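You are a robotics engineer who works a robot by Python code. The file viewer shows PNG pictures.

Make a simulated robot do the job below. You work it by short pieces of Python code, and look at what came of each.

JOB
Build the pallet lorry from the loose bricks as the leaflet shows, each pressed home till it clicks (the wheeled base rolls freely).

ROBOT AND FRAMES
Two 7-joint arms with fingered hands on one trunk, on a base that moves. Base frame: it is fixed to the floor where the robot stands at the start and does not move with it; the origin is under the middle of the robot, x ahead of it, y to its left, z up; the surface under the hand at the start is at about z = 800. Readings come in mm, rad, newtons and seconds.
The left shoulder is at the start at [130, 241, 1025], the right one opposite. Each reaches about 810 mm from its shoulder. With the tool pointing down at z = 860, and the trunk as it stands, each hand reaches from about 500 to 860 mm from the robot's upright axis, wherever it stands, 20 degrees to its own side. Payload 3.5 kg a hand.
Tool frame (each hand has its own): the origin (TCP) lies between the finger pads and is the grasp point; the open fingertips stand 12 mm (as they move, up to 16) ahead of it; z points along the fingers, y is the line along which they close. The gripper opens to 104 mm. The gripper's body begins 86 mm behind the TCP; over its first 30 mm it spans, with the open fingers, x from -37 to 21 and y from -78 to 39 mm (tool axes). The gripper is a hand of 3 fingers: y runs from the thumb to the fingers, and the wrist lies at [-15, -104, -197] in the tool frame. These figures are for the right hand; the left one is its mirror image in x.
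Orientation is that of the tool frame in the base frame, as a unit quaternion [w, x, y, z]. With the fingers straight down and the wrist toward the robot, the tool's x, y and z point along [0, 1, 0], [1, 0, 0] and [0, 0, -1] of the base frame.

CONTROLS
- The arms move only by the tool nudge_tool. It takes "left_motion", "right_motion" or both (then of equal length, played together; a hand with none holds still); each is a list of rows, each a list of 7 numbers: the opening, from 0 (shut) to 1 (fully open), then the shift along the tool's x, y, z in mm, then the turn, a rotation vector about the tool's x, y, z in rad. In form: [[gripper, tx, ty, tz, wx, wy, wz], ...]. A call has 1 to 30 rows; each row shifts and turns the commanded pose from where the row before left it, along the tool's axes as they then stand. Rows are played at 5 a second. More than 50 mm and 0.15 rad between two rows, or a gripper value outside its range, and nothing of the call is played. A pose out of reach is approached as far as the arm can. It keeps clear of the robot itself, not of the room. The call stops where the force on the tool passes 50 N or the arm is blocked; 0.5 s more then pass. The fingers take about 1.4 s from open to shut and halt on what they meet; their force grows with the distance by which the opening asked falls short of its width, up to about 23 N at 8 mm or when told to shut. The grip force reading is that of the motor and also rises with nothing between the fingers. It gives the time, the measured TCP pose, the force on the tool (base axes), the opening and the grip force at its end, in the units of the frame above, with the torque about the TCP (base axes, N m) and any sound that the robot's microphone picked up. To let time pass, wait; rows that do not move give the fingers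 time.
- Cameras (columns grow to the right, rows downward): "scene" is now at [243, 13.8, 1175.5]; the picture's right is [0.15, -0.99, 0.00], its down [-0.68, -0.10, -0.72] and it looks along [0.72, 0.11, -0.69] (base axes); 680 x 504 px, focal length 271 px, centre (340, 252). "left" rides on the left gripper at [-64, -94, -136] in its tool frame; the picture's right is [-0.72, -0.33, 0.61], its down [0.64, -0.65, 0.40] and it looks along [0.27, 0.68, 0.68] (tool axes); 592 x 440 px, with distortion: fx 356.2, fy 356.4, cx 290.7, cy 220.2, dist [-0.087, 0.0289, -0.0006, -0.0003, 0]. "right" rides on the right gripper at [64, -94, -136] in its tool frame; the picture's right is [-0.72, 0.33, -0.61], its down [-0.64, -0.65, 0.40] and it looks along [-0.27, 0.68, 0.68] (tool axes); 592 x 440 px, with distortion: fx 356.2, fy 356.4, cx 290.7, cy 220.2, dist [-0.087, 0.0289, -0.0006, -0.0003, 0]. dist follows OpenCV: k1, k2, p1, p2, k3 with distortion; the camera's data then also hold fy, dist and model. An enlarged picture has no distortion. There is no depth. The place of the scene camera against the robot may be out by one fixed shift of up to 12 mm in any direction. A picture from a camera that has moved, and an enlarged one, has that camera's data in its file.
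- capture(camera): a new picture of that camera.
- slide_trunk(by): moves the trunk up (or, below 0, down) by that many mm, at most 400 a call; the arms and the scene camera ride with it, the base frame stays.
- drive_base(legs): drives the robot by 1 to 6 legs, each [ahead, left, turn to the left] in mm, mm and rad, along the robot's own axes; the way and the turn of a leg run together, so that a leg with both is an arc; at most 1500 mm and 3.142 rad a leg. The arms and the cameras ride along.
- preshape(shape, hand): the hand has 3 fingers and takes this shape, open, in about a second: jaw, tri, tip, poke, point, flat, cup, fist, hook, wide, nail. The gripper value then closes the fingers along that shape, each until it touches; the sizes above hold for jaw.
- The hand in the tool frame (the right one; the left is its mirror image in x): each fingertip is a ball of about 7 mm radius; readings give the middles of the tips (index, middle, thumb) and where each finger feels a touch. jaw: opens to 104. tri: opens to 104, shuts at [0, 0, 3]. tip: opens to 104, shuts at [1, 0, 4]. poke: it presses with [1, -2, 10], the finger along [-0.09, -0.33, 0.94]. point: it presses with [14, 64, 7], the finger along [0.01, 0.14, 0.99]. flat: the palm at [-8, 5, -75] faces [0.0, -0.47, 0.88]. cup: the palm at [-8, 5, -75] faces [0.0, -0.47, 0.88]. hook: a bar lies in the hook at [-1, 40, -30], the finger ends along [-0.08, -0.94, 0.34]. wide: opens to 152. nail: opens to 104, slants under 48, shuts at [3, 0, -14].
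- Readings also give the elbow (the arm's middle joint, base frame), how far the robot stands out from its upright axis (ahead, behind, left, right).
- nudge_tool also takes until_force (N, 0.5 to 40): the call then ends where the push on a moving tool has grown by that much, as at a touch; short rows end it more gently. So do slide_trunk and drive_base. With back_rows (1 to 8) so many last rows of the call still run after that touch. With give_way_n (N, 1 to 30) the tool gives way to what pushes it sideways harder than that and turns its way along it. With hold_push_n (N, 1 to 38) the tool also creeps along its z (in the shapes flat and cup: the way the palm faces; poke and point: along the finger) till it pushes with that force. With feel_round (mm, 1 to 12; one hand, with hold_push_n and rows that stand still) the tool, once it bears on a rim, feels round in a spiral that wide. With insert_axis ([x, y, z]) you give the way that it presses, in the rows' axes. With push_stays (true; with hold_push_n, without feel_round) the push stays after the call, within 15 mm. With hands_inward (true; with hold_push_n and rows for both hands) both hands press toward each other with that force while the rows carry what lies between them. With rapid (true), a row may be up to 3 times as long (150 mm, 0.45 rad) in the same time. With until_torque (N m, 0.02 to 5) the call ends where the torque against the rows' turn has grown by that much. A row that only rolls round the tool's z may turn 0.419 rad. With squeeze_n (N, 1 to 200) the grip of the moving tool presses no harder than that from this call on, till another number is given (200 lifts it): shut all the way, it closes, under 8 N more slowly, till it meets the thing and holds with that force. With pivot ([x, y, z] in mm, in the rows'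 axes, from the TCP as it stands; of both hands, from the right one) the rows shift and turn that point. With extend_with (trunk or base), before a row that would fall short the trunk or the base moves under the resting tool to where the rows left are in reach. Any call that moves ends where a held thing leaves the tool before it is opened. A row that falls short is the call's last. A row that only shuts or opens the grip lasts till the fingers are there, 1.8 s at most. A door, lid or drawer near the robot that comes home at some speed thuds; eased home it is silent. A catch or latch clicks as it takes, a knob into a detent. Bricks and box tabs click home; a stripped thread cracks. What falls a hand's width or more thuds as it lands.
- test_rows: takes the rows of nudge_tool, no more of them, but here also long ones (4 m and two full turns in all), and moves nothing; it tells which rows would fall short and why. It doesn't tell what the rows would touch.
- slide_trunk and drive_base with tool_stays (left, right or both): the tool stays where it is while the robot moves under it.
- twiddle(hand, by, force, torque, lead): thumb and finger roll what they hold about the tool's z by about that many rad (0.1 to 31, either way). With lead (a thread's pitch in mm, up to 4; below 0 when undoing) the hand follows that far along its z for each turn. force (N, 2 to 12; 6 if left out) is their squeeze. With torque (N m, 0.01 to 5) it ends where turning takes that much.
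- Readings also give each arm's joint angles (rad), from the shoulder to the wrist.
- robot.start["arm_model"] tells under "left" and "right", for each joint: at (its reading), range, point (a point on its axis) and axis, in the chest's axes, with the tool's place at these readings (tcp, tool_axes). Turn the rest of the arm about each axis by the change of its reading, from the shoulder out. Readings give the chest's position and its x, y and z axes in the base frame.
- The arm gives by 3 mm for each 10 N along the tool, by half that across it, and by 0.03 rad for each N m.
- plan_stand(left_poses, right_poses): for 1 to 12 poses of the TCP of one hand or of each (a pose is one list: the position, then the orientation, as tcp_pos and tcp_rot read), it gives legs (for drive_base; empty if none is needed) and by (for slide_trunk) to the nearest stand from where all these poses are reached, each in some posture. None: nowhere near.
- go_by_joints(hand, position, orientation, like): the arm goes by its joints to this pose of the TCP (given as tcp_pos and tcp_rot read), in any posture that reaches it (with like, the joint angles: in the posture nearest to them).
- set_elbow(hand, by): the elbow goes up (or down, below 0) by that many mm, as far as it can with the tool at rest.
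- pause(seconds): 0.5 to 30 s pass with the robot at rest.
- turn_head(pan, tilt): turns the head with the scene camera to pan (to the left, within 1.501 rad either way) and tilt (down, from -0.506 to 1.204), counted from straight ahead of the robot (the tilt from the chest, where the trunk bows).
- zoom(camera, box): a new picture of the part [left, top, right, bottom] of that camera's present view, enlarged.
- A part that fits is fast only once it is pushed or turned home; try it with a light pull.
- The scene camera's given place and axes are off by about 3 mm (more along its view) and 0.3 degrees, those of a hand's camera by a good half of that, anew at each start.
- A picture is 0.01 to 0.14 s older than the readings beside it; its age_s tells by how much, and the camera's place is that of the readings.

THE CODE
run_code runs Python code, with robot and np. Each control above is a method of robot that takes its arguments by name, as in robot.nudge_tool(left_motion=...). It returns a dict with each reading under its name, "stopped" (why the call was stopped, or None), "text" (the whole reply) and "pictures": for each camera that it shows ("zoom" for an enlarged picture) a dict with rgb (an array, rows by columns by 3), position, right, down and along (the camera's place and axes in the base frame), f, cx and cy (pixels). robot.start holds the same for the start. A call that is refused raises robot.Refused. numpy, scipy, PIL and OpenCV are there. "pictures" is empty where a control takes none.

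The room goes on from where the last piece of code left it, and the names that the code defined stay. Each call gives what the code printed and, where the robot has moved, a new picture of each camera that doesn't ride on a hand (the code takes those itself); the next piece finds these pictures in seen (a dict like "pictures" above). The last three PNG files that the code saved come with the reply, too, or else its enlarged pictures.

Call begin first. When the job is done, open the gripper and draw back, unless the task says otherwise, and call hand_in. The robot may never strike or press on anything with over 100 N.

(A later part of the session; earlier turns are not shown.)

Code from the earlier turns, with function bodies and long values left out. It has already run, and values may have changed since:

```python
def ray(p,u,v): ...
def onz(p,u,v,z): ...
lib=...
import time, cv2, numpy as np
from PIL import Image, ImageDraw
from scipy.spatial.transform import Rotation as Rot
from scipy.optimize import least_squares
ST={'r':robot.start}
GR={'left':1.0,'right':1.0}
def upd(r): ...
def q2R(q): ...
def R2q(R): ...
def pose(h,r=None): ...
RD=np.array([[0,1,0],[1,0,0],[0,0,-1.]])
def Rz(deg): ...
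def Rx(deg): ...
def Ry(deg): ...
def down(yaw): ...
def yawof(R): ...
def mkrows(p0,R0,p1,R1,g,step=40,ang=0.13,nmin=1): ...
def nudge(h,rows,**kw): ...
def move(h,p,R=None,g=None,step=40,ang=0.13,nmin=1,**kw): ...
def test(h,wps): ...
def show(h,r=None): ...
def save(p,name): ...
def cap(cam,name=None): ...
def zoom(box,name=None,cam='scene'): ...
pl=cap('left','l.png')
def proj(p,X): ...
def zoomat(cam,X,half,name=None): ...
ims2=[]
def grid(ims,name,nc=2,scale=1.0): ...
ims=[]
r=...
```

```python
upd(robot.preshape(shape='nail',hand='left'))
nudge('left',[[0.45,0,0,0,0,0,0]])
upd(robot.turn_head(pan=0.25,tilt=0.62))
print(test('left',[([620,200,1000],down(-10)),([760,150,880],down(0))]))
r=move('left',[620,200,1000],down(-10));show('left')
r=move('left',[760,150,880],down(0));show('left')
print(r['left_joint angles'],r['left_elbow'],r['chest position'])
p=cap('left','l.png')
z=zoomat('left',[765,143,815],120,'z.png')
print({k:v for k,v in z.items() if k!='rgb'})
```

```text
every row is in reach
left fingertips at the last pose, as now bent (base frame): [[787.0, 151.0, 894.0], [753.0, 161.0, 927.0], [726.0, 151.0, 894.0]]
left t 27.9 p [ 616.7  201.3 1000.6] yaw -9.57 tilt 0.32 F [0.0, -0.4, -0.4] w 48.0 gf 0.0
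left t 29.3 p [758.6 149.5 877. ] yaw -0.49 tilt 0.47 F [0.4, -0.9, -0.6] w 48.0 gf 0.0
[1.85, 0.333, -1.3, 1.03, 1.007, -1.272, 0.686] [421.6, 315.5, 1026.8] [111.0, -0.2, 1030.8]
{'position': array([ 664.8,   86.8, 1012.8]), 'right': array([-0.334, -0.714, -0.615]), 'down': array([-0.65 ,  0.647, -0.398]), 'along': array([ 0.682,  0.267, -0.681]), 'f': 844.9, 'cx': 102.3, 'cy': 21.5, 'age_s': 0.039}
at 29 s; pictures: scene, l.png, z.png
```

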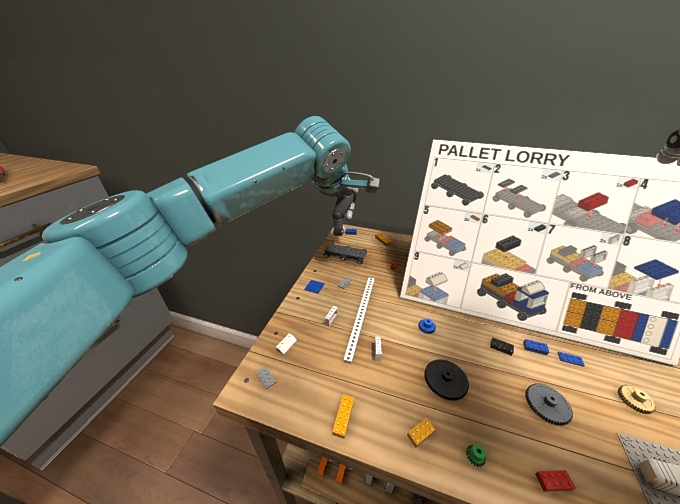

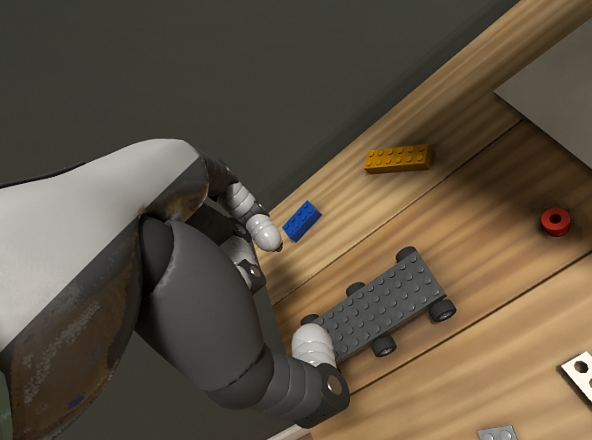

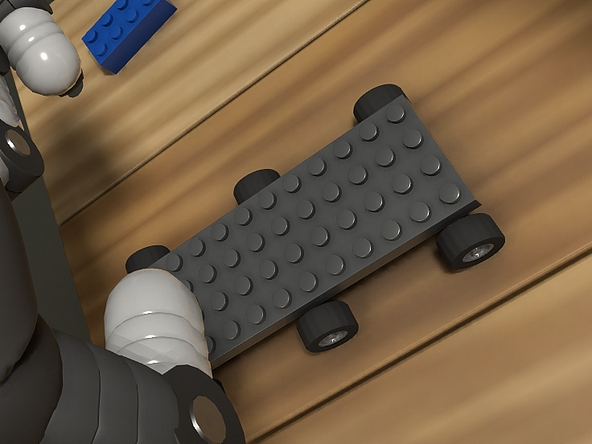

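```python
lib2 = r'''
from scipy.ndimage import map_coordinates, gaussian_filter
SR=2.4;SH=1.7
class Model:
    def __init__(s): s.P=[];s.T=[];s.K=[];s.polys=[];s.cyls=[]
    def line(s,a,b,ds=1.0,k=0,m=0.5):
        a=np.array(a,float);b=np.array(b,float);L=np.linalg.norm(b-a);t=(b-a)/L
        for u in np.linspace(m,L-m,max(2,int(L/ds))): s.P.append(a+t*u);s.T.append(t);s.K.append(k)
    def circ(s,c,r,n=14,k=1):
        for a in np.arange(n)*2*np.pi/n:
            s.P.append(np.array(c)+r*np.array([np.cos(a),np.sin(a),0]));s.T.append([-np.sin(a),np.cos(a),0]);s.K.append(k)
    def box(s,lo,hi,edges=True):
        lo=np.array(lo,float);hi=np.array(hi,float)
        s.polys.append((np.vstack([np.eye(3),-np.eye(3)]),np.r_[hi,-lo]))
        if not edges: return
        for ax in range(3):
            o=[i for i in range(3) if i!=ax]
            for u in (lo,hi):
                for v in (lo,hi):
                    a=lo.copy();b=hi.copy();a[o[0]]=b[o[0]]=u[o[0]];a[o[1]]=b[o[1]]=v[o[1]]
                    s.line(a,b)
    def stud(s,x,y,z):
        s.cyls.append((x,y,z,z+SH,SR));s.circ([x,y,z+SH],SR,k=1);s.circ([x,y,z],SR,k=2)
    def done(s):
        s.P=np.array(s.P,float);s.T=np.array(s.T,float);s.K=np.array(s.K);s.C=np.array(s.cyls,float).reshape(-1,5);return s
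    def hits(s,P,c,eps=0.06):
        D=c-P;L=np.linalg.norm(D,axis=1);D=D/L[:,None];h=np.zeros(len(P),bool)
        with np.errstate(all='ignore'):
            for N,d in s.polys:
                num=(d-eps)-P@N.T;den=D@N.T;t=num/den
                t1=np.where(den>0,t,np.inf).min(1);t0=np.where(den<0,t,-np.inf).max(1)
                h|=(np.maximum(t0,0)<t1)
            if len(s.C):
                ox=P[:,0,None]-s.C[:,0];oy=P[:,1,None]-s.C[:,1]
                a=(D[:,0]**2+D[:,1]**2)[:,None];b=ox*D[:,0,None]+oy*D[:,1,None];cc=ox*ox+oy*oy-(s.C[:,4]-eps)**2
                q=b*b-a*cc;sq=np.sqrt(np.maximum(q,0));t0=(-b-sq)/a;t1=(-b+sq)/a
                za=(s.C[:,2]-eps-P[:,2,None])/D[:,2,None];zb=(s.C[:,3]-eps-P[:,2,None])/D[:,2,None]
                t0=np.maximum(t0,np.minimum(za,zb));t1=np.minimum(t1,np.maximum(za,zb))
                h|=((q>0)&(np.maximum(t0,0)<t1)).any(1)
        return h
def brick(nx,ny,h,z0=0):
    m=Model();m.box([-4*nx+.1,-4*ny+.1,z0],[4*nx-.1,4*ny-.1,z0+h])
    for i in range(nx):
        for j in range(ny): m.stud(8*i-4*nx+4,8*j-4*ny+4,z0+h)
    return m.done()
def slope_model():
    # long axis x; studs on the +y row; slope falls toward -y
    m=Model();prof=[(7.9,0),(7.9,9.6),(0,9.6),(-7.9,1.7),(-7.9,0)]
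    for i,(y,z) in enumerate(prof):
        y2,z2=prof[(i+1)%5];m.line([-15.9,y,z],[15.9,y,z])
        for x in(-15.9,15.9): m.line([x,y,z],[x,y2,z2],m=0.3)
    n=np.array([0,-1,1])/2**.5
    m.polys.append((np.vstack([np.eye(3),-np.eye(3),n]),np.r_[15.9,7.9,9.6,15.9,7.9,0,n@[0,0,9.6]]))
    for i in range(4): m.stud(8*i-12,4,9.6)
    return m.done()
def TT(p,R): T=np.eye(4);T[:3,:3]=R;T[:3,3]=p;return T
def Txy(x,y,z,yaw): return TT([x,y,z],Rz(yaw))
def ap(T,P): return np.asarray(P,float)@T[:3,:3].T+T[:3,3]
inv=np.linalg.inv
def dT(v): return TT(v[:3],Rot.from_rotvec(np.radians(v[3:6])).as_matrix())
def desc(T):
    e=Rot.from_matrix(T[:3,:3]).as_euler('ZYX',degrees=True);return '[%.2f %.2f %.2f] yaw %.2f pitch %.2f roll %.2f'%(*T[:3,3],*e)
CAL={'left':np.zeros(6),'right':np.zeros(6),'scene':np.zeros(6)}
def camT0(p):
    M=np.c_[p['right'],p['down'],p['along']];U,_,V=np.linalg.svd(M);return TT(p['position'],U@V)
def camT(p): return camT0(p)@dT(CAL[p['cam']])
def pj(p,X,Tc=None):
    Tc=camT(p) if Tc is None else Tc
    X=(np.atleast_2d(X)-Tc[:3,3])@Tc[:3,:3];x=X[:,0]/X[:,2];y=X[:,1]/X[:,2]
    if p.get('dist') is not None:
        k1,k2,p1,p2=-0.087,0.0289,-0.0006,-0.0003
        r2=x*x+y*y;c=1+k1*r2+k2*r2*r2
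        x,y=x*c+2*p1*x*y+p2*(r2+2*x*x),y*c+p1*(r2+2*y*y)+2*p2*x*y
    return np.c_[p['cx']+p['f']*x,p['cy']+p.get('fy',p['f'])*y]
def bp(p,u,v,z):
    Tc=camT(p)
    if p.get('dist') is not None:
        K=np.array([[p['f'],0,p['cx']],[0,p['fy'],p['cy']],[0,0,1]])
        x,y=cv2.undistortPoints(np.array([[[u,v]]],float),K,np.array([-0.087,0.0289,-0.0006,-0.0003,0]))[0,0]
    else: x=(u-p['cx'])/p['f'];y=(v-p['cy'])/p['f']
    d=Tc[:3,:3]@[x,y,1];o=Tc[:3,3];return o+d*(z-o[2])/d[2]
def tag(p,cam):
    p=dict(p);p['cam']=cam;p['r']=ST['r'];return p
def cap(cam,name=None):
    p=tag(robot.capture(camera=cam)['pictures'][cam],cam)
    if name: save(p,name)
    return p
def zoom(box,name=None,cam='scene'):
    p=tag(robot.zoom(camera=cam,box=[float(b) for b in box])['pictures']['zoom'],cam)
    if name: save(p,name)
    return p
def zat(cam,X,mm,name=None,p=None):
    p=p or cap(cam);u,v=pj(p,X)[0];H,W=p['rgb'].shape[:2]
    d=(np.array(X)-p['position'])@p['along']
    hw=min(max(mm*p['f']/d,W/14),W/2-1);hh=hw*H/W
    u=min(max(u,hw),W-hw);v=min(max(v,hh),H-hh)
    return zoom(np.round([u-hw,v-hh,u+hw,v+hh]),name,cam)
def grads(p,sig=1.0):
    key='G%.2f'%sig
    if key not in p:
        a=np.sqrt(np.asarray(p['rgb'],np.float32)+8)*16
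        a=cv2.GaussianBlur(a,(0,0),sig)
        p[key]=(cv2.Sobel(a,cv2.CV_32F,1,0,ksize=3)/8,cv2.Sobel(a,cv2.CV_32F,0,1,ksize=3)/8)
    return p[key]
def gsample(p,uv,n,sig):
    gx,gy=grads(p,sig);u=uv[...,0].astype(np.float32);v=uv[...,1].astype(np.float32)
    a=cv2.remap(gx,u,v,cv2.INTER_CUBIC,borderMode=cv2.BORDER_CONSTANT);b=cv2.remap(gy,u,v,cv2.INTER_CUBIC,borderMode=cv2.BORDER_CONSTANT)
    return np.linalg.norm(a*n[...,0,None]+b*n[...,1,None],axis=-1)
def finger_balls(r):
    out=[]
    for h in('left','right'):
        p,R=pose(h,r);tips=np.array(r[h+'_fingertips'],float);sh=r[h+'_shape']
        for i,t in enumerate(tips):
            s=-1 if i==2 else 1
            d=np.array([0,s*0.97,-0.22]) if sh=='nail' else np.array([0,s*0.5,-0.87])
            for k in range(0,26,4): out.append(np.r_[p+R@(t+d*k),9.0+k*0.06])
    return np.array(out)
def visible(p,m,T,others=(),fing=True):
    c=camT(p)[:3,3];W=ap(T,m.P);vis=~m.hits(m.P,ap(inv(T),c))
    for m2,T2 in others:
        i=np.where(vis)[0];Ti=inv(T2);vis[i]&=~m2.hits(ap(Ti,W[i]),ap(Ti,c))
    if fing:
        B=finger_balls(p['r']);D=c-W;L=np.linalg.norm(D,axis=1);D/=L[:,None]
        O=B[None,:,:3]-W[:,None];t=np.clip((O*D[:,None]).sum(-1),0,L[:,None])
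        vis&=~((np.linalg.norm(O-t[...,None]*D[:,None],axis=-1)<B[:,3]).any(1))
    uv=pj(p,W);H,Wd=p['rgb'].shape[:2]
    vis&=(uv[:,0]>4)&(uv[:,0]<Wd-5)&(uv[:,1]>4)&(uv[:,1]<H-5)
    if 'mask' in p:
        i=np.where(vis)[0];vis[i]&=p['mask'][uv[i,1].astype(int),uv[i,0].astype(int)]
    return vis
def pn(p,m,T,vis):
    W=ap(T,m.P[vis]);uv=pj(p,W);t=pj(p,W+0.05*m.T[vis]@T[:3,:3].T)-uv
    t/=np.linalg.norm(t,axis=1)[:,None]+1e-9
    return uv,np.c_[-t[:,1],t[:,0]]
def ppm(p,T): 
    Tc=camT(p);return p['f']/((T[:3,3]-Tc[:3,3])@Tc[:3,2])
def search(p,m,T,rng=4,yr=8,ys=2,others=(),sig=None):
    k=ppm(p,T);sig=sig or max(1.0,0.2*k);best=(-1,None);g=np.arange(-rng,rng+.01,0.3)
    off=np.array([[a,b,0] for a in g for b in g]);duv=pj(p,T[:3,3]+off)-pj(p,T[:3,3])
    vis=visible(p,m,T,others)
    for dy in np.arange(-yr,yr+.01,ys):
        T1=TT(T[:3,3],Rz(dy)@T[:3,:3]);uv,n=pn(p,m,T1,vis)
        s=gsample(p,uv[None]+duv[:,None],n[None],sig);sc=np.sqrt(np.minimum(s,10)).mean(1);i=sc.argmax()
        if sc[i]>best[0]: best=(sc[i],TT(T[:3,3]+off[i],T1[:3,:3]))
    return best[1]
def match(p,m,T,others,rmm):
    vis=visible(p,m,T,others)
    if vis.sum()<3: return np.zeros((0,3)),np.zeros((0,2)),np.zeros((0,2)),np.zeros(0),1
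    uv,n=pn(p,m,T,vis);k=ppm(p,T);r=max(1.5,rmm*k)
    s=np.arange(-r,r+.01,0.25);G=gsample(p,uv[:,None]+s[None,:,None]*n[:,None],n[:,None],1.0)
    pk=np.zeros_like(G,bool);pk[:,1:-1]=(G[:,1:-1]>=G[:,:-2])&(G[:,1:-1]>G[:,2:])
    sc=np.where(pk,G*np.exp(-0.5*(s/(0.7*r))**2),0);j=sc.argmax(1);g=G[np.arange(len(j)),j];ok=(sc.max(1)>0)&(g>1.5)
    return m.P[vis][ok],(uv+s[j][:,None]*n)[ok],n[ok],np.sqrt(np.minimum(g[ok],8)/8),k
def fit(ps,m,T,dof=(0,1,5),others=(),rs=(0.8,0.6,0.4,0.3,0.3),verb=True,prior=None):
    if isinstance(ps,dict): ps=[ps]
    dof=list(dof);T00=T.copy()
    def mk(x,T):
        v=np.zeros(6);v[dof]=x;return TT(T[:3,3]+v[:3],Rot.from_rotvec(np.radians(v[3:])).as_matrix()@T[:3,:3])
    for rmm in rs:
        M=[match(p,m,T,others,rmm) for p in ps];Tc=[camT(p) for p in ps]
        def res(x):
            T1=mk(x,T);return np.concatenate([((pj(p,ap(T1,P),c)-q)*n).sum(1)*w/k for p,c,(P,q,n,w,k) in zip(ps,Tc,M) if len(P)])
        s=least_squares(res,np.zeros(len(dof)),loss='cauchy',f_scale=rmm/4);T=mk(s.x,T)
    if verb:
        nv=sum(visible(p,m,T,others).sum() for p in ps)
        print(desc(T),'n %d/%d med %.3f'%(len(s.fun),nv,np.median(abs(s.fun))))
    return T
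def overlay(p,items,name=None,sc=2,others=()):
    a=np.asarray(p['rgb']).astype(np.float32);a=(255*(a/255)**0.75).astype(np.uint8)
    a=cv2.resize(a,None,fx=sc,fy=sc,interpolation=cv2.INTER_CUBIC)
    cols=[(0,255,0),(255,0,255),(0,255,255),(255,255,0)]
    for i,(m,T) in enumerate(items):
        vis=visible(p,m,T,[it for j,it in enumerate(items) if j!=i]+list(others))
        for u,v in (pj(p,ap(T,m.P[vis]))+0.5)*sc-0.5: cv2.circle(a,(int(u*16),int(v*16)),16,cols[i%4],-1,cv2.LINE_AA,4)
    if name: save(a,name)
    return a
def grid(ims,name,nc=2,scale=1.0):
    ims=[np.asarray(i['rgb'] if isinstance(i,dict) else i) for i in ims]
    H=max(i.shape[0] for i in ims);W=max(i.shape[1] for i in ims)
    ims=[np.pad(i,((0,H-i.shape[0]),(0,W-i.shape[1]),(0,0))) for i in ims]
    rows=[np.hstack(ims[i:i+nc]+[np.zeros_like(ims[0])]*(nc-len(ims[i:i+nc]))) for i in range(0,len(ims),nc)]
    a=np.vstack(rows)
    if scale!=1: a=cv2.resize(a,None,fx=scale,fy=scale,interpolation=cv2.INTER_AREA)
    save(a,name)
'''
open('lib2.py','w').write(lib2); exec(lib2)
MB=brick(12,4,3.2,-3.2)
r=upd(robot.pause(seconds=1));show('left')
z=zat('left',[765,143,815],65)
z0=tag(z,'left')
save(z,'z.png')
```

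```text
left t 30.3 p [758.6 149.6 877.1] yaw -0.32 tilt 0.11 F [0.8, 0.4, 0.0] w 48.0 gf 0.0
at 30 s; pictures: scene, z.png
```

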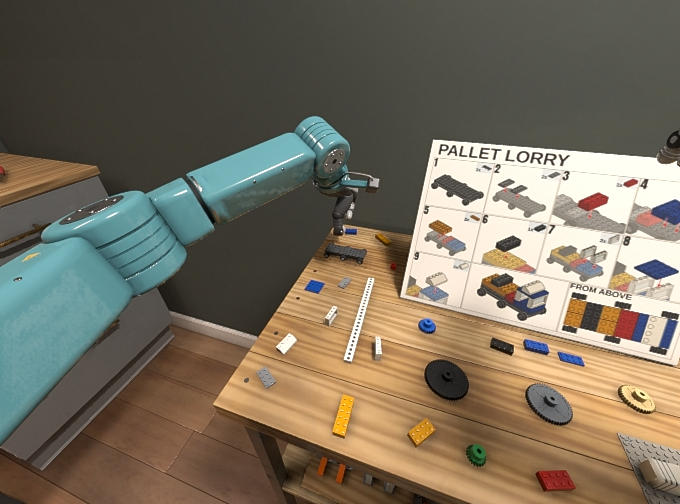

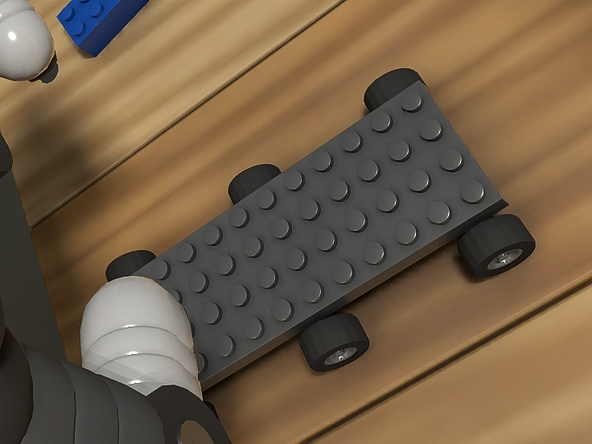

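```python
def initpts(p,P,uv,T0,dof=(0,1,2,5)):
    dof=list(dof)
    def mk(x):
        v=np.zeros(6);v[dof]=x;return TT(T0[:3,3]+v[:3],Rot.from_rotvec(np.radians(v[3:])).as_matrix()@T0[:3,:3])
    s=least_squares(lambda x:(pj(p,ap(mk(x),np.array(P,float)))-np.array(uv)).ravel(),np.zeros(len(dof)))
    print('init',desc(mk(s.x)),np.abs(s.fun).max());return mk(s.x)
# base frame: x along length (toward +y world), y toward the robot (-x world)
TB=initpts(z0,[[-44,-12,1.7],[-44,12,1.7],[20,12,1.7],[-20,-12,1.7]],[[411,97],[472,190],[222,346],[322,161]],Txy(765,143,815,90))
TB=fit(z0,MB,TB,dof=(0,1,2,5))
TB6=fit(z0,MB,TB,dof=range(6))
overlay(z0,[(MB,TB6)],'o.png')
```

```text
init [758.83 149.73 816.80] yaw 86.22 pitch 0.00 roll 0.00 1.6132824526086722
[759.60 150.23 815.36] yaw 86.16 pitch 0.00 roll 0.00 n 892/1062 med 0.056
[759.72 150.32 815.09] yaw 86.42 pitch -0.57 roll -0.02 n 908/1061 med 0.056
at 30 s; pictures: o.png
```

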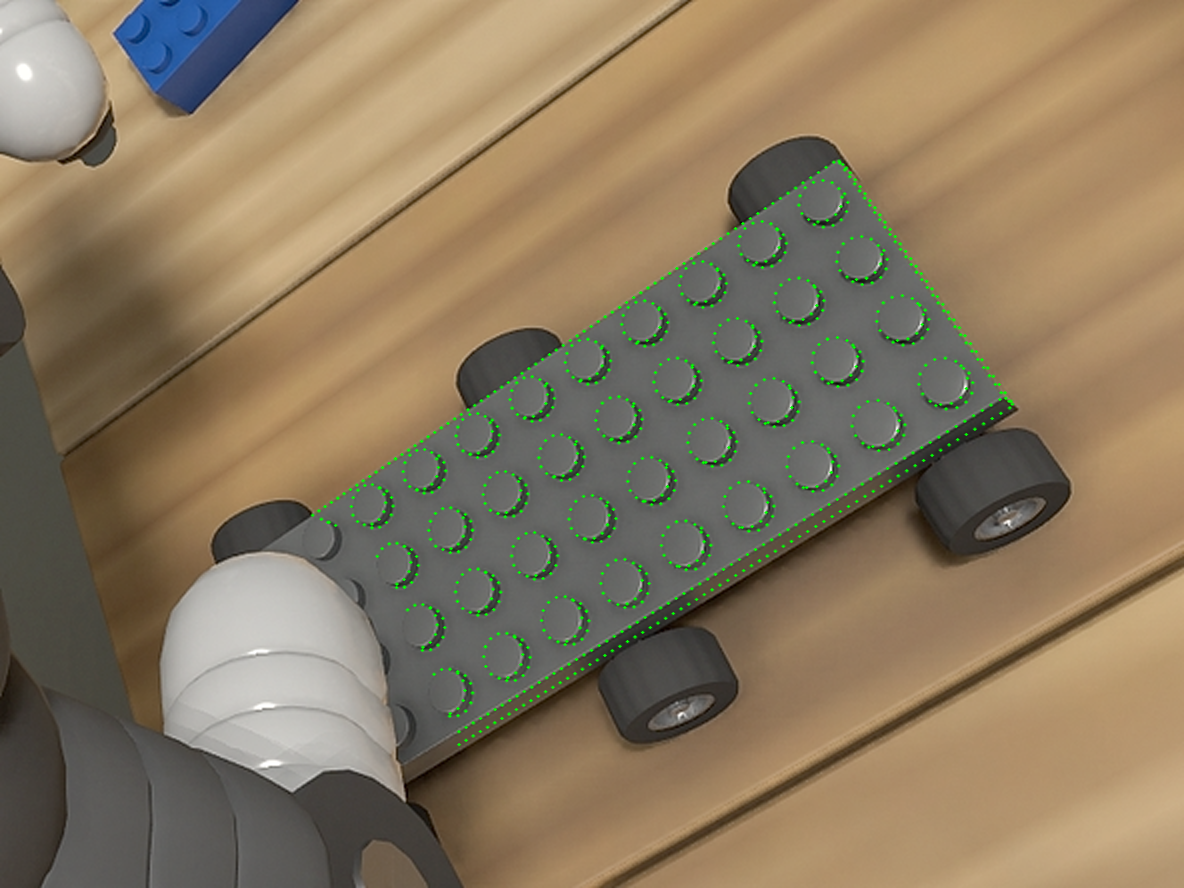

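```python
lib3=r'''
def still(h,n=2): return nudge(h,[[GR[h],0,0,0,0,0,0]]*n)
def goto(h,p,R=None,g=None,tol=0.3,it=2,**kw):
    p=np.array(p,float)
    if R is None: R=pose(h)[1]
    r=move(h,p,R,g,**kw)
    if r['stopped']: return r
    for i in range(it):
        r=still(h);p1,R1=pose(h)
        if np.linalg.norm(p1-p)<tol and np.linalg.norm(Rot.from_matrix(R1.T@R).as_rotvec())<0.004: return r
        r=move(h,p,R)
        if r['stopped']: return r
    return still(h)
'''
open('lib3.py','w').write(lib3); exec(lib3)
MB=brick(12,4,6.4,-6.4)
views=[]
for pos,yaw in [([760,175,870],0),([775,180,875],15),([770,175,870],-25),([780,160,870],-55),([785,150,880],-85),([790,190,910],-30),([740,190,870],-10)]:
    t=test('left',[(pos,down(yaw))])
    if not t.startswith('every'): print(t);continue
    r=goto('left',pos,down(yaw));show('left')
    z=zat('left',TB[:3,3],58);views.append(z)
    T=search(z,MB,TB,rng=3.3,yr=1,ys=1);T=fit(z,MB,T,dof=(0,1,2,5));z['T']=T
grid([overlay(z,[(MB,z['T'])],sc=1) for z in views],'o.png',nc=3,scale=0.7)
```

```text
left t 34.3 p [761.2 175.3 871.8] yaw 0.16 tilt 0.11 F [0.2, 0.6, -1.0] w 48.0 gf 0.0
[759.10 151.21 814.63] yaw 86.16 pitch 0.00 roll 0.00 n 1128/1347 med 0.051
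left t 38.0 p [775.1 180.6 874.1] yaw 14.79 tilt 0.11 F [-0.4, 0.1, 0.8] w 48.0 gf 0.1
[758.57 151.49 815.22] yaw 86.23 pitch 0.00 roll 0.00 n 1214/1393 med 0.056
left t 42.3 p [768.1 175.  870.1] yaw -25.07 tilt 0.23 F [0.4, -0.1, 0.5] w 48.0 gf 0.0
[759.99 151.25 815.11] yaw 86.28 pitch 0.00 roll 0.00 n 1087/1324 med 0.052
left hand would fall short: row 1 (row 1: the arm is stretched; short by 8.0 mm and 0.192 rad; the last pose is in reach with the trunk moved by -100.0 mm; with extend_with the robot looks for a place from which the rows are in reach)
left fingertips at the last pose, as now bent (base frame): [[798.0, 134.0, 883.0], [787.0, 168.0, 916.0], [763.0, 184.0, 883.0]]
left hand would fall short: row 1, 2 (row 1: the arm is stretched; short by 7.0 mm and 0.175 rad; no clear posture reaches the last pose from here; it does with the base 200.0 mm ahead and 0.0 to the left; with extend_with the robot looks for a place from which the rows are in reach)
left fingertips at the last pose, as now bent (base frame): [[788.0, 119.0, 893.0], [795.0, 154.0, 926.0], [783.0, 180.0, 893.0]]
left t 46.5 p [790.6 190.3 909.4] yaw -30.10 tilt 0.26 F [-0.1, 0.2, -0.7] w 48.0 gf 0.0
[759.22 150.42 814.87] yaw 86.25 pitch 0.00 roll 0.00 n 1169/1363 med 0.059
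left t 50.0 p [740.7 191.5 870.1] yaw -9.98 tilt 0.26 F [0.3, 0.4, 0.5] w 48.0 gf 0.0
[759.71 149.65 815.65] yaw 86.23 pitch 0.00 roll 0.00 n 1168/1407 med 0.050
at 50 s; pictures: scene, o.png
```

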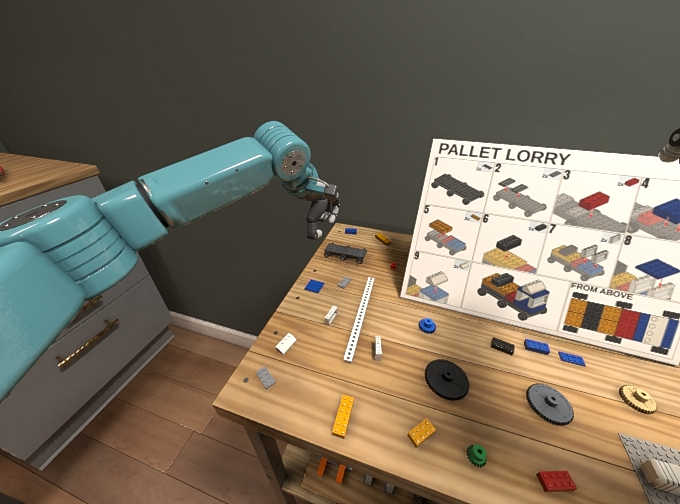

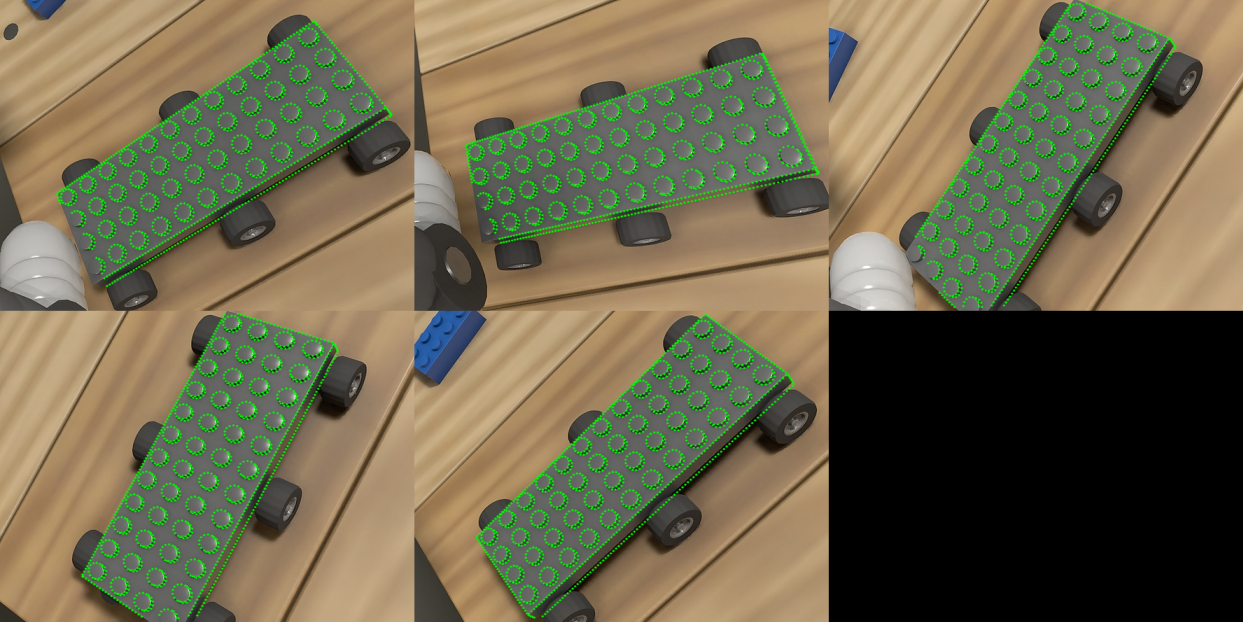

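```python
def step(h,d,g=None,n=2,**kw):
    p,R=pose(h);t=R.T@np.array(d,float);g=GR[h] if g is None else g
    return nudge(h,[[g,*map(float,t),0,0,0]]+[[g,0,0,0,0,0,0]]*n,**kw)
def obs():
    z=zat('left',TB[:3,3],58);T=fit(z,MB,TB,dof=(0,1,5),verb=False,rs=(1.5,1.0,0.6,0.4,0.3));return T[:3,3]
MB=brick(12,4,4.8,-4.8)
TB=views[-1]['T']
acc=np.zeros(3);p00=pose('left')[0]
for d in [[0,0,0]]*2+[[0.5,0,0]]*5+[[-0.5,0,0]]*5+[[0,0.5,0]]*4+[[0,-0.5,0]]*4+[[0,0,-1]]*3+[[0,0,1]]*3:
    r=step('left',d);acc+=d
    print(acc,pose('left')[0]-p00,r['left_tcp_rot'],obs()-TB[:3,3],r['t'],r['chest position'])
```

```text
[0. 0. 0.] [0. 0. 0.] [-0.001, 0.766, 0.643, 0.001] [ 0.053 -0.038  0.   ] 50.7 [111.9, 0.4, 1029.4]
[0. 0. 0.] [ 0.  -0.1  0. ] [-0.001, 0.766, 0.643, 0.001] [ 0.05  -0.019  0.   ] 51.4 [111.9, 0.4, 1029.4]
[0.5 0.  0. ] [0. 0. 0.] [-0.001, 0.766, 0.643, 0.001] [ 0.046 -0.045  0.   ] 52.1 [111.9, 0.4, 1029.4]
[1. 0. 0.] [0. 0. 0.] [-0.001, 0.766, 0.643, 0.001] [ 0.047 -0.049  0.   ] 52.8 [111.9, 0.4, 1029.4]
[1.5 0.  0. ] [0. 0. 0.] [-0.001, 0.766, 0.643, 0.001] [ 0.053 -0.039  0.   ] 53.5 [111.9, 0.4, 1029.4]
[2. 0. 0.] [ 1.1 -2.3 -0.5] [-0.001, 0.766, 0.643, 0.001] [-1.095  0.994  0.   ] 54.2 [111.9, 0.4, 1029.4]
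[2.5 0.  0. ] [ 1.1 -2.2 -0.6] [-0.001, 0.766, 0.643, 0.001] [-1.08  1.04  0.  ] 54.9 [111.9, 0.4, 1029.4]
[2. 0. 0.] [ 0.4  0.1 -0.2] [-0.001, 0.766, 0.643, 0.001] [0.175 0.706 0.   ] 55.6 [111.9, 0.4, 1029.4]
[1.5 0.  0. ] [ 0.4  0.1 -0.3] [-0.002, 0.766, 0.643, 0.001] [0.165 0.67  0.   ] 56.3 [111.9, 0.4, 1029.4]
[1. 0. 0.] [ 0.4  0.1 -0.3] [-0.001, 0.766, 0.643, 0.001] [0.17  0.617 0.   ] 57.0 [111.9, 0.4, 1029.4]
[0.5 0.  0. ] [ 0.1 -0.3  0.2] [-0.001, 0.766, 0.643, 0.001] [-0.61   0.914  0.   ] 57.7 [111.9, 0.4, 1029.4]
[0. 0. 0.] [-1.4 -1.2 -1.1] [-0.001, 0.766, 0.643, 0.001] [-0.541  1.275  0.   ] 58.4 [111.9, 0.4, 1029.4]
[0.  0.5 0. ] [-1.4 -1.1 -1.1] [-0.001, 0.766, 0.643, 0.001] [-0.495  1.227  0.   ] 59.1 [111.9, 0.4, 1029.4]
[0. 1. 0.] [-1.7 -0.1 -1.3] [-0.001, 0.766, 0.643, 0.001] [-0.367  1.861  0.   ] 59.8 [111.9, 0.4, 1029.4]
[0.  1.5 0. ] [-0.8  0.1 -0.7] [-0.001, 0.766, 0.643, 0.0] [1.112 1.815 0.   ] 60.5 [111.9, 0.4, 1029.4]
[0. 2. 0.] [-1.3  1.6 -1.1] [-0.001, 0.766, 0.643, 0.001] [-1.251 -0.055  0.   ] 61.2 [111.9, 0.4, 1029.4]
[0.  1.5 0. ] [-1.3  1.6 -1.2] [-0.002, 0.766, 0.643, 0.001] [-1.257 -0.034  0.   ] 61.9 [111.9, 0.4, 1029.4]
[0. 1. 0.] [-1.8  0.1 -1.4] [-0.001, 0.766, 0.643, 0.001] [-0.187 -0.5    0.   ] 62.6 [111.9, 0.4, 1029.4]
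[0.  0.5 0. ] [-1.7  0.1 -1.4] [-0.001, 0.766, 0.643, 0.001] [-0.23  -0.521  0.   ] 63.3 [111.9, 0.4, 1029.4]
[0. 0. 0.] [-2.1 -0.5 -0.5] [-0.001, 0.766, 0.643, 0.001] [0.596 0.411 0.   ] 64.0 [111.9, 0.4, 1029.4]
[ 0.  0. -1.] [-1.3 -1.2 -1.6] [-0.001, 0.766, 0.643, 0.001] [0.449 1.037 0.   ] 64.7 [111.9, 0.4, 1029.4]
[ 0.  0. -2.] [-1.3 -1.1 -1.7] [-0.002, 0.766, 0.643, 0.001] [0.434 1.031 0.   ] 65.4 [111.9, 0.4, 1029.4]
[ 0.  0. -3.] [-0.1 -0.8 -3. ] [-0.001, 0.766, 0.643, 0.001] [-1.281  0.14   0.   ] 66.1 [111.9, 0.4, 1029.4]
[ 0.  0. -2.] [-1.5 -1.1 -1.7] [-0.002, 0.766, 0.643, 0.001] [0.182 1.28  0.   ] 66.8 [111.9, 0.4, 1029.4]
[ 0.  0. -1.] [-1.4 -1.3 -1.5] [-0.001, 0.766, 0.643, 0.001] [0.112 1.384 0.   ] 67.5 [111.9, 0.4, 1029.4]
[0. 0. 0.] [-1.4 -0.3 -0.4] [-0.001, 0.766, 0.643, 0.001] [-0.105  1.033  0.   ] 68.2 [111.9, 0.4, 1029.4]
at 68 s; pictures: scene, 195_zoom.png, 198_zoom.png, 201_zoom.png
```

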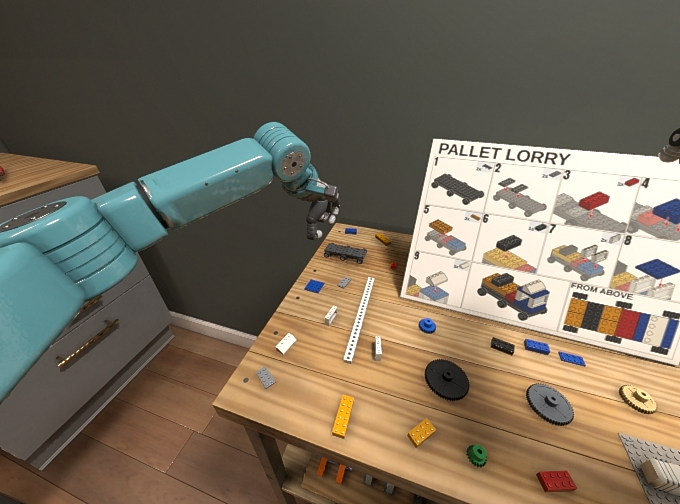

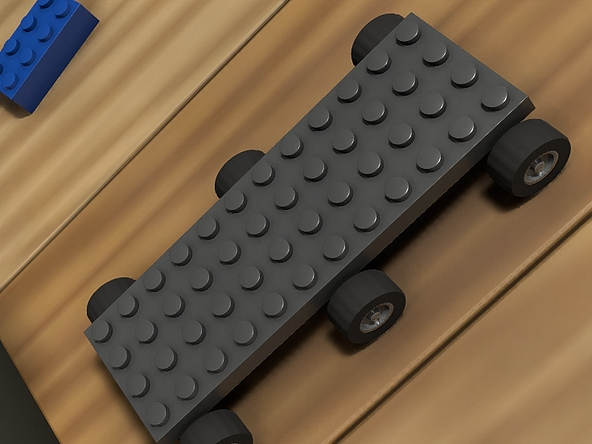

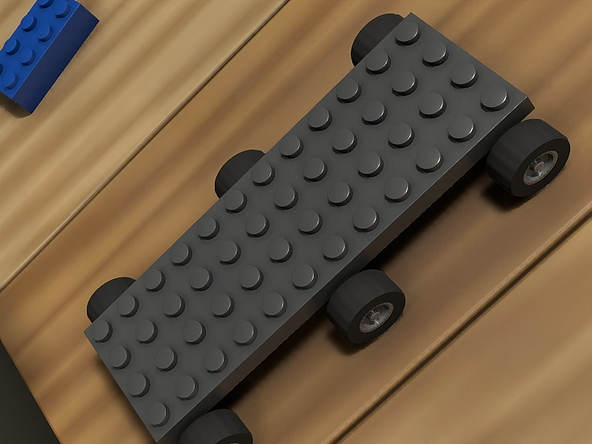

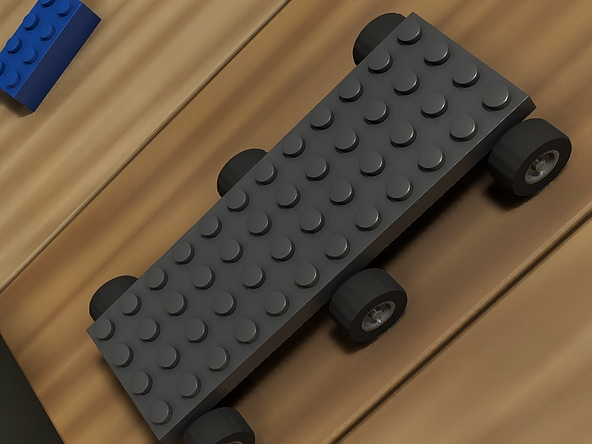

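```python
def tiny(): save(np.zeros((8,8,3)),'t.png')
zref=zat('left',TB[:3,3],58);Tref=fit(zref,MB,TB,dof=(0,1,2,5),rs=(1.5,1.0,0.6,0.4,0.3))
def asref(z,zref):
    z=dict(z)
    for k in('position','right','down','along'): z[k]=zref[k]
    return z
Tl=Tref.copy()
acc=np.zeros(3);p00=pose('left')[0]
for d in [[0,0,0]]+[[0.5,0,0]]*6+[[-0.5,0,0]]*6+[[0,0.5,0]]*4+[[0,-0.5,0]]*4+[[0,0,-1]]*3+[[0,0,1]]*3:
    r=step('left',d);acc+=d
    z=zat('left',TB[:3,3],58)
    Tl=fit(asref(z,zref),MB,Tl,dof=(0,1,2,5),verb=False,rs=(1.5,1.0,0.6,0.4,0.3,0.3))
    print(acc,'read',pose('left')[0]-p00,'cam',z['position']-zref['position'],'img',Tref[:3,3]-Tl[:3,3])
tiny()
```

```text
[759.53 150.69 815.77] yaw 86.19 pitch 0.00 roll 0.00 n 1226/1401 med 0.051
[0. 0. 0.] read [ 0.  -0.1  0. ] cam [ 0.  -0.1 -0.1] img [-0.014 -0.065  0.003]
[0.5 0.  0. ] read [ 1.8 -1.2 -0.9] cam [ 1.7 -0.5 -0.9] img [0.886 0.134 0.049]
[1. 0. 0.] read [ 1.9 -1.1 -0.9] cam [ 1.7 -0.6 -0.9] img [0.92  0.17  0.024]
[1.5 0.  0. ] read [ 1.9 -1.1 -0.9] cam [ 1.7 -0.5 -1. ] img [0.922 0.229 0.   ]
[2. 0. 0.] read [ 1.5 -0.7 -1. ] cam [ 0.9  0.4 -0.3] img [1.875 0.402 0.087]
[2.5 0.  0. ] read [ 2.9 -0.2  0.2] cam [3.8 1.8 0.8] img [2.84  0.691 1.053]
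[3. 0. 0.] read [ 5.2 -0.1  1.9] cam [3.6 0.3 1.2] img [3.904 1.03  0.957]
[2.5 0.  0. ] read [ 3.2 -0.7  1.4] cam [3.1 0.1 0.7] img [2.842 0.587 1.117]
[2. 0. 0.] read [ 3.2 -0.5  1.4] cam [3.1 0.2 0.7] img [2.884 0.76  1.091]
[1.5 0.  0. ] read [ 1.7 -0.3 -0.2] cam [1.5 1.2 1.4] img [1.913 0.51  1.048]
[1. 0. 0.] read [ 1.7 -0.3 -0.2] cam [1.5 1.3 1.4] img [1.94  0.522 1.063]
[0.5 0.  0. ] read [ 1.1 -1.4  0.6] cam [-0.1 -0.6  0.2] img [0.991 0.341 0.066]
[0. 0. 0.] read [ 1.1 -1.4  0.6] cam [-0.1 -0.6  0.2] img [0.961 0.317 0.076]
[0.  0.5 0. ] read [ 1.1  0.1 -0.7] cam [0.6 1.5 0.3] img [0.21  0.677 0.627]
[0. 1. 0.] read [ 1.   0.  -0.9] cam [0.5 1.4 0.2] img [0.184 0.536 0.366]
[0.  1.5 0. ] read [-0.8  0.5  1.1] cam [-0.6  3.1  1.6] img [-0.053  1.526  1.404]
[0. 2. 0.] read [0.2 2.2 0.6] cam [0.2 1.9 1.9] img [-0.309  2.574  1.488]
[0.  1.5 0. ] read [0.4 1.4 0.3] cam [0.5 2.  1.2] img [-0.044  1.679  1.342]
[0. 1. 0.] read [0.4 1.3 0.4] cam [0.5 2.  1.2] img [-0.061  1.636  1.417]
[0.  0.5 0. ] read [-0.1  0.3  1.6] cam [1.2 0.8 1.1] img [0.304 0.257 1.003]
[0. 0. 0.] read [0.  0.2 1.7] cam [1.2 0.8 1.1] img [0.33  0.22  1.124]
[ 0.  0. -1.] read [ 0.7 -0.2 -1.1] cam [ 0.4  0.4 -0.2] img [0.342 0.266 0.085]
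[ 0.  0. -2.] read [ 0.5 -0.4 -1.4] cam [ 0.2  1.6 -0.9] img [ 0.338  0.28  -0.964]
[ 0.  0. -3.] read [ 0.8 -1.3 -2.7] cam [-0.4  0.9 -2.6] img [ 0.334  0.307 -1.996]
[ 0.  0. -2.] read [ 1.  -0.6 -1.2] cam [ 0.6  0.7 -1. ] img [ 0.344  0.467 -1.003]
[ 0.  0. -1.] read [ 0.7 -0.9 -1.7] cam [0.3 0.2 0. ] img [0.361 0.387 0.07 ]
[0. 0. 0.] read [ 0.5 -0.2  1.8] cam [0.9 0.3 1.3] img [0.303 0.372 1.155]
at 87 s; pictures: scene, t.png
```

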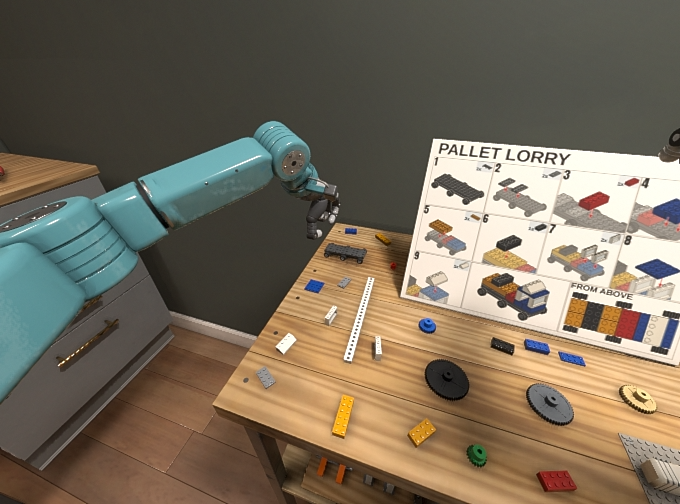

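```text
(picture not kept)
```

```python
upd(robot.turn_head(pan=0.0,tilt=1.2));a=cap('scene')
upd(robot.turn_head(pan=1.0,tilt=0.9));b=cap('scene')
grid([a,b],'g1.png')
upd(robot.turn_head(pan=0.25,tilt=0.62))
def P7(p,R): return [float(x) for x in p]+R2q(R)
for name,ps in dict(base0=[P7([760,150,815],down(-4)),P7([760,150,900],down(-4))],base90=[P7([760,150,815],down(-94)),P7([760,150,880],down(-94))],
   blue1=[P7([865,155,805],down(-90)),P7([865,155,880],down(-90))],or1=[P7([850,68,805],down(-55)),P7([850,68,880],down(-55))],
   grey2=[P7([430,190,800],down(30)),P7([430,190,880],down(30))],or2=[P7([405,65,800],down(-85)),P7([405,65,880],down(-85))],
   red=[P7([400,-180,800],down(-60)),P7([400,-180,880],down(-60))],black=[P7([575,-160,800],down(-90)),P7([575,-160,880],down(-90))]).items():
    print(name,robot.plan_stand(left_poses=ps)['text'])
```

```text
base0 legs: [[75.0, 0.0, 0.0]]
by: 0.0
base90 legs: [[75.0, 75.0, 0.0], [0.0, 0.0, -0.524]]
by: -100.0
blue1 legs: [[600.0, 450.0, 0.0], [0.0, 0.0, -0.262]]
by: 0.0
or1 legs: [[150.0, 75.0, 0.0], [0.0, 0.0, -0.524]]
by: 0.0
grey2 legs: []
by: 100.0
or2 legs: []
by: 0.0
red legs: []
by: 0.0
black legs: [[75.0, -75.0, 0.0]]
by: 0.0
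at 92 s; pictures: scene, g1.png
```

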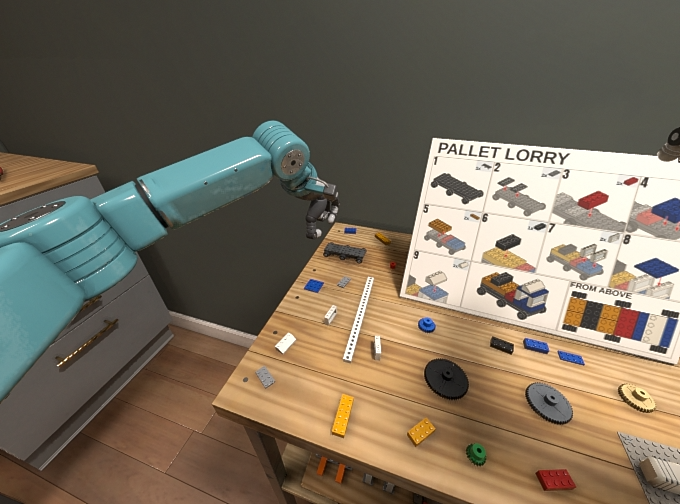

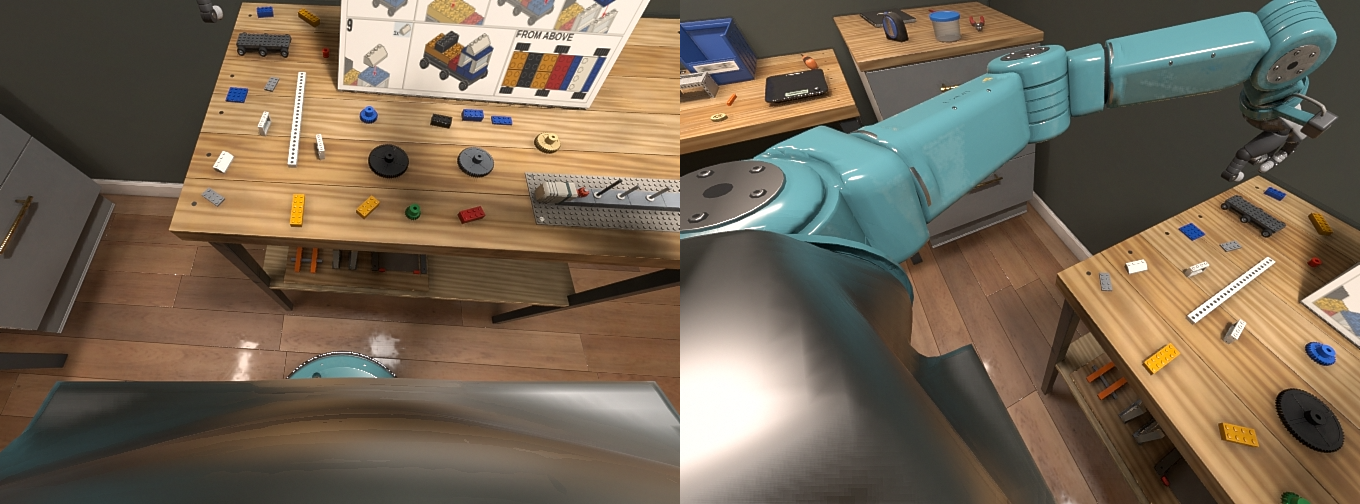

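```python
move('left',[640,190,930],down(-10))
r=upd(robot.drive_base(legs=[[75,0,0]]));print(r['stopped'],r['robot x, y, heading'],r['stands out']);show('left')
move('left',[740,190,875],down(-10));still('left')
z=zat('left',TB[:3,3],58);T=search(z,MB,TB,rng=3.9,yr=1,ys=1);T=fit(z,MB,T,dof=(0,1,2,5))
o1=overlay(z,[(MB,T)],sc=1)
move('left',[630,190,865],down(0));still('left')
z=zat('left',[635,185,803],40);
z2=zat('left',[662,128,803],40)
grid([o1,z,z2],'g1.png')
for yaw in [60,40,-40,-70,-90,-110]:
    print(yaw,test('left',[([635,185,865],down(yaw))]).split('\n')[0])
```

```text
None [76.6, -2.3, 0.005] [708.0, 240.0, 499.0, 496.0]
left t 94.2 p [715.1 189.1 927.1] yaw -9.98 tilt 0.26 F [-0.4, 0.3, 0.5] w 48.0 gf 0.0
[758.92 149.80 815.03] yaw 86.18 pitch 0.00 roll 0.00 n 1230/1401 med 0.053
60 every row is in reach
40 every row is in reach
-40 every row is in reach
-70 every row is in reach
-90 every row is in reach
-110 every row is in reach
at 97 s; pictures: scene, g1.png
```

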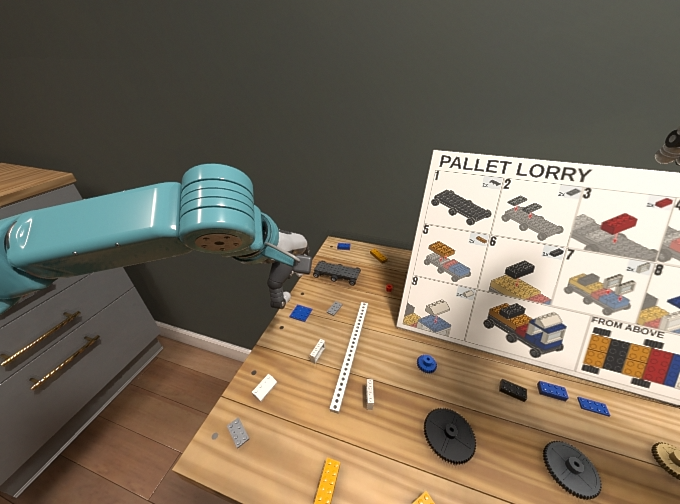

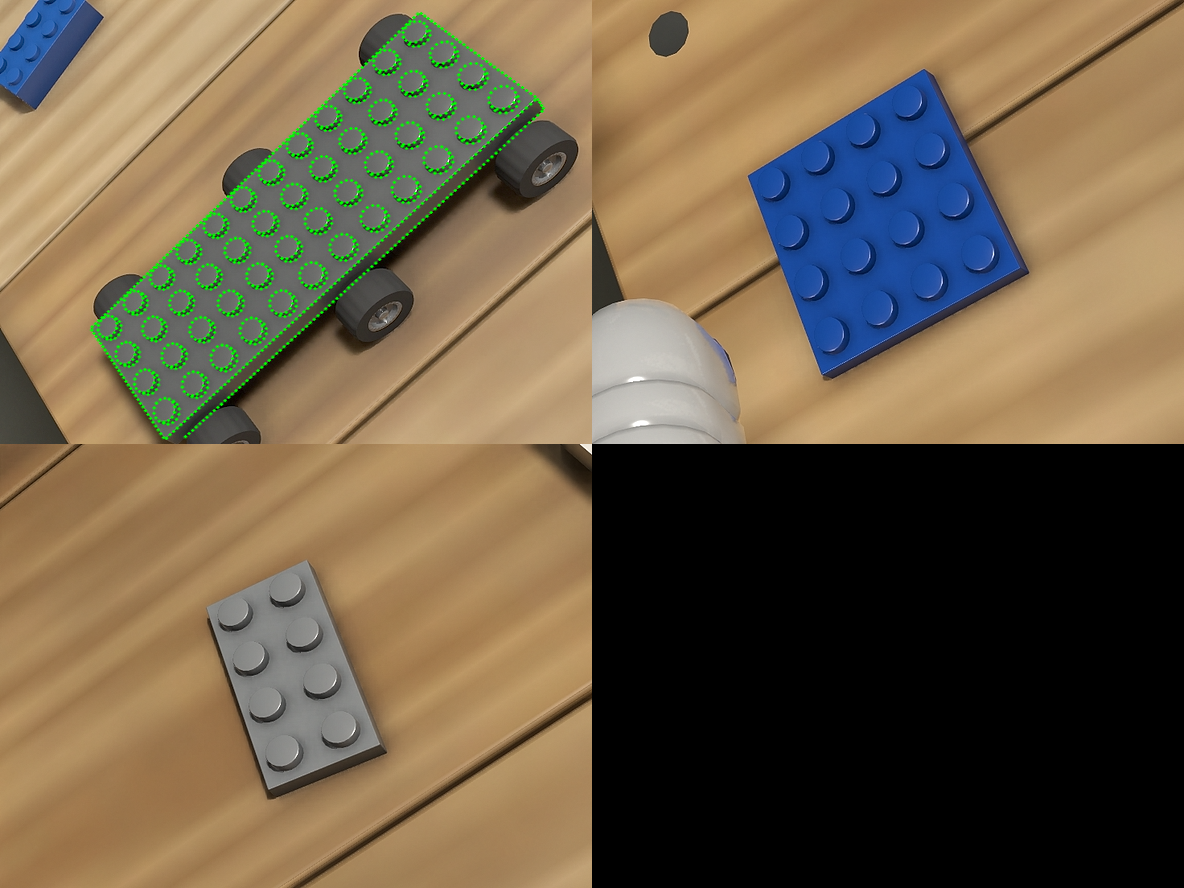

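```python
MR=brick(4,4,3.2);MP=brick(4,2,3.2);M24=brick(4,2,9.6);M26=brick(6,2,9.6);MS=slope_model()
TR=initpts(z,[[12,-12,4.9],[-12,-12,4.9],[-12,12,4.9],[12,12,4.9]],[[907-592,100],[978-592,253],[832-592,333],[774-592,183]],Txy(635,185,800,0))
TR=fit(z,MR,TR,dof=(0,1,2,5))
TG1=initpts(z2,[[12,-4,4.9],[-12,-4,4.9],[-12,4,4.9],[12,4,4.9]],[[287,588-444],[340,728-444],[283,751-444],[233,612-444]],Txy(662,128,800,-20))
TG1=fit(z2,MP,TG1,dof=(0,1,2,5))
cv=[]
for yaw in [20,40,60,50,30,10,-10,-30,-50,-70,-90,-110,-100,-80,-60,-40,-20,0]:
    R=down(yaw);pos=TR[:3,3]+R@np.array([12,-10,0])+[0,0,55 if len(cv)%2 else 70]
    r=move('left',pos,R)
    if r['stopped']: break
    still('left',3)
    zz=zat('left',TR[:3,3]+[0,0,3],32);T=search(zz,MR,TR,rng=3.6,yr=1,ys=1);zz['T']=fit(zz,MR,T,dof=(0,1,2,5));cv.append(zz)
overlay(cv[-1],[(MR,cv[-1]['T'])],'o.png',sc=2)
```

```text
init [636.26 186.29 798.10] yaw -6.63 pitch 0.00 roll 0.00 1.4632024241491024
[635.92 186.23 799.28] yaw -6.78 pitch 0.00 roll 0.00 n 523/547 med 0.051
init [661.43 128.60 799.81] yaw -17.36 pitch 0.00 roll 0.00 0.9092361191646319
[662.35 128.66 798.92] yaw -17.33 pitch 0.00 roll 0.00 n 307/323 med 0.020
[636.80 185.83 800.07] yaw -6.72 pitch 0.00 roll 0.00 n 526/544 med 0.037
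[637.11 185.97 800.36] yaw -6.72 pitch 0.00 roll 0.00 n 529/544 med 0.034
[635.76 185.98 799.78] yaw -6.74 pitch 0.00 roll 0.00 n 515/516 med 0.046
[636.35 185.53 799.21] yaw -6.73 pitch 0.00 roll 0.00 n 539/545 med 0.039
[636.78 186.56 799.78] yaw -6.74 pitch 0.00 roll 0.00 n 537/547 med 0.037
[635.18 186.34 800.89] yaw -6.65 pitch 0.00 roll 0.00 n 521/547 med 0.032
[636.88 187.20 799.67] yaw -6.75 pitch 0.00 roll 0.00 n 516/545 med 0.036
[637.02 186.54 798.49] yaw -6.78 pitch 0.00 roll 0.00 n 479/512 med 0.049
[639.14 186.66 799.77] yaw -6.63 pitch 0.00 roll 0.00 n 485/546 med 0.041
[639.10 186.48 798.31] yaw -6.74 pitch 0.00 roll 0.00 n 534/547 med 0.047
[639.36 186.70 799.83] yaw -6.84 pitch 0.00 roll 0.00 n 529/545 med 0.045
[633.01 187.02 797.12] yaw -6.79 pitch 0.00 roll 0.00 n 344/544 med 0.050
[639.52 186.41 798.44] yaw -6.74 pitch 0.00 roll 0.00 n 511/538 med 0.046
[639.40 186.04 798.25] yaw -6.63 pitch 0.00 roll 0.00 n 527/545 med 0.045
[636.84 186.96 799.82] yaw -6.78 pitch 0.00 roll 0.00 n 510/545 med 0.048
[637.61 186.87 799.74] yaw -6.74 pitch 0.00 roll 0.00 n 501/543 med 0.046
[636.59 187.72 798.19] yaw -6.70 pitch 0.00 roll 0.00 n 506/543 med 0.046
[636.51 186.04 798.94] yaw -6.74 pitch 0.00 roll 0.00 n 512/545 med 0.036
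at 128 s; pictures: scene, o.png
```

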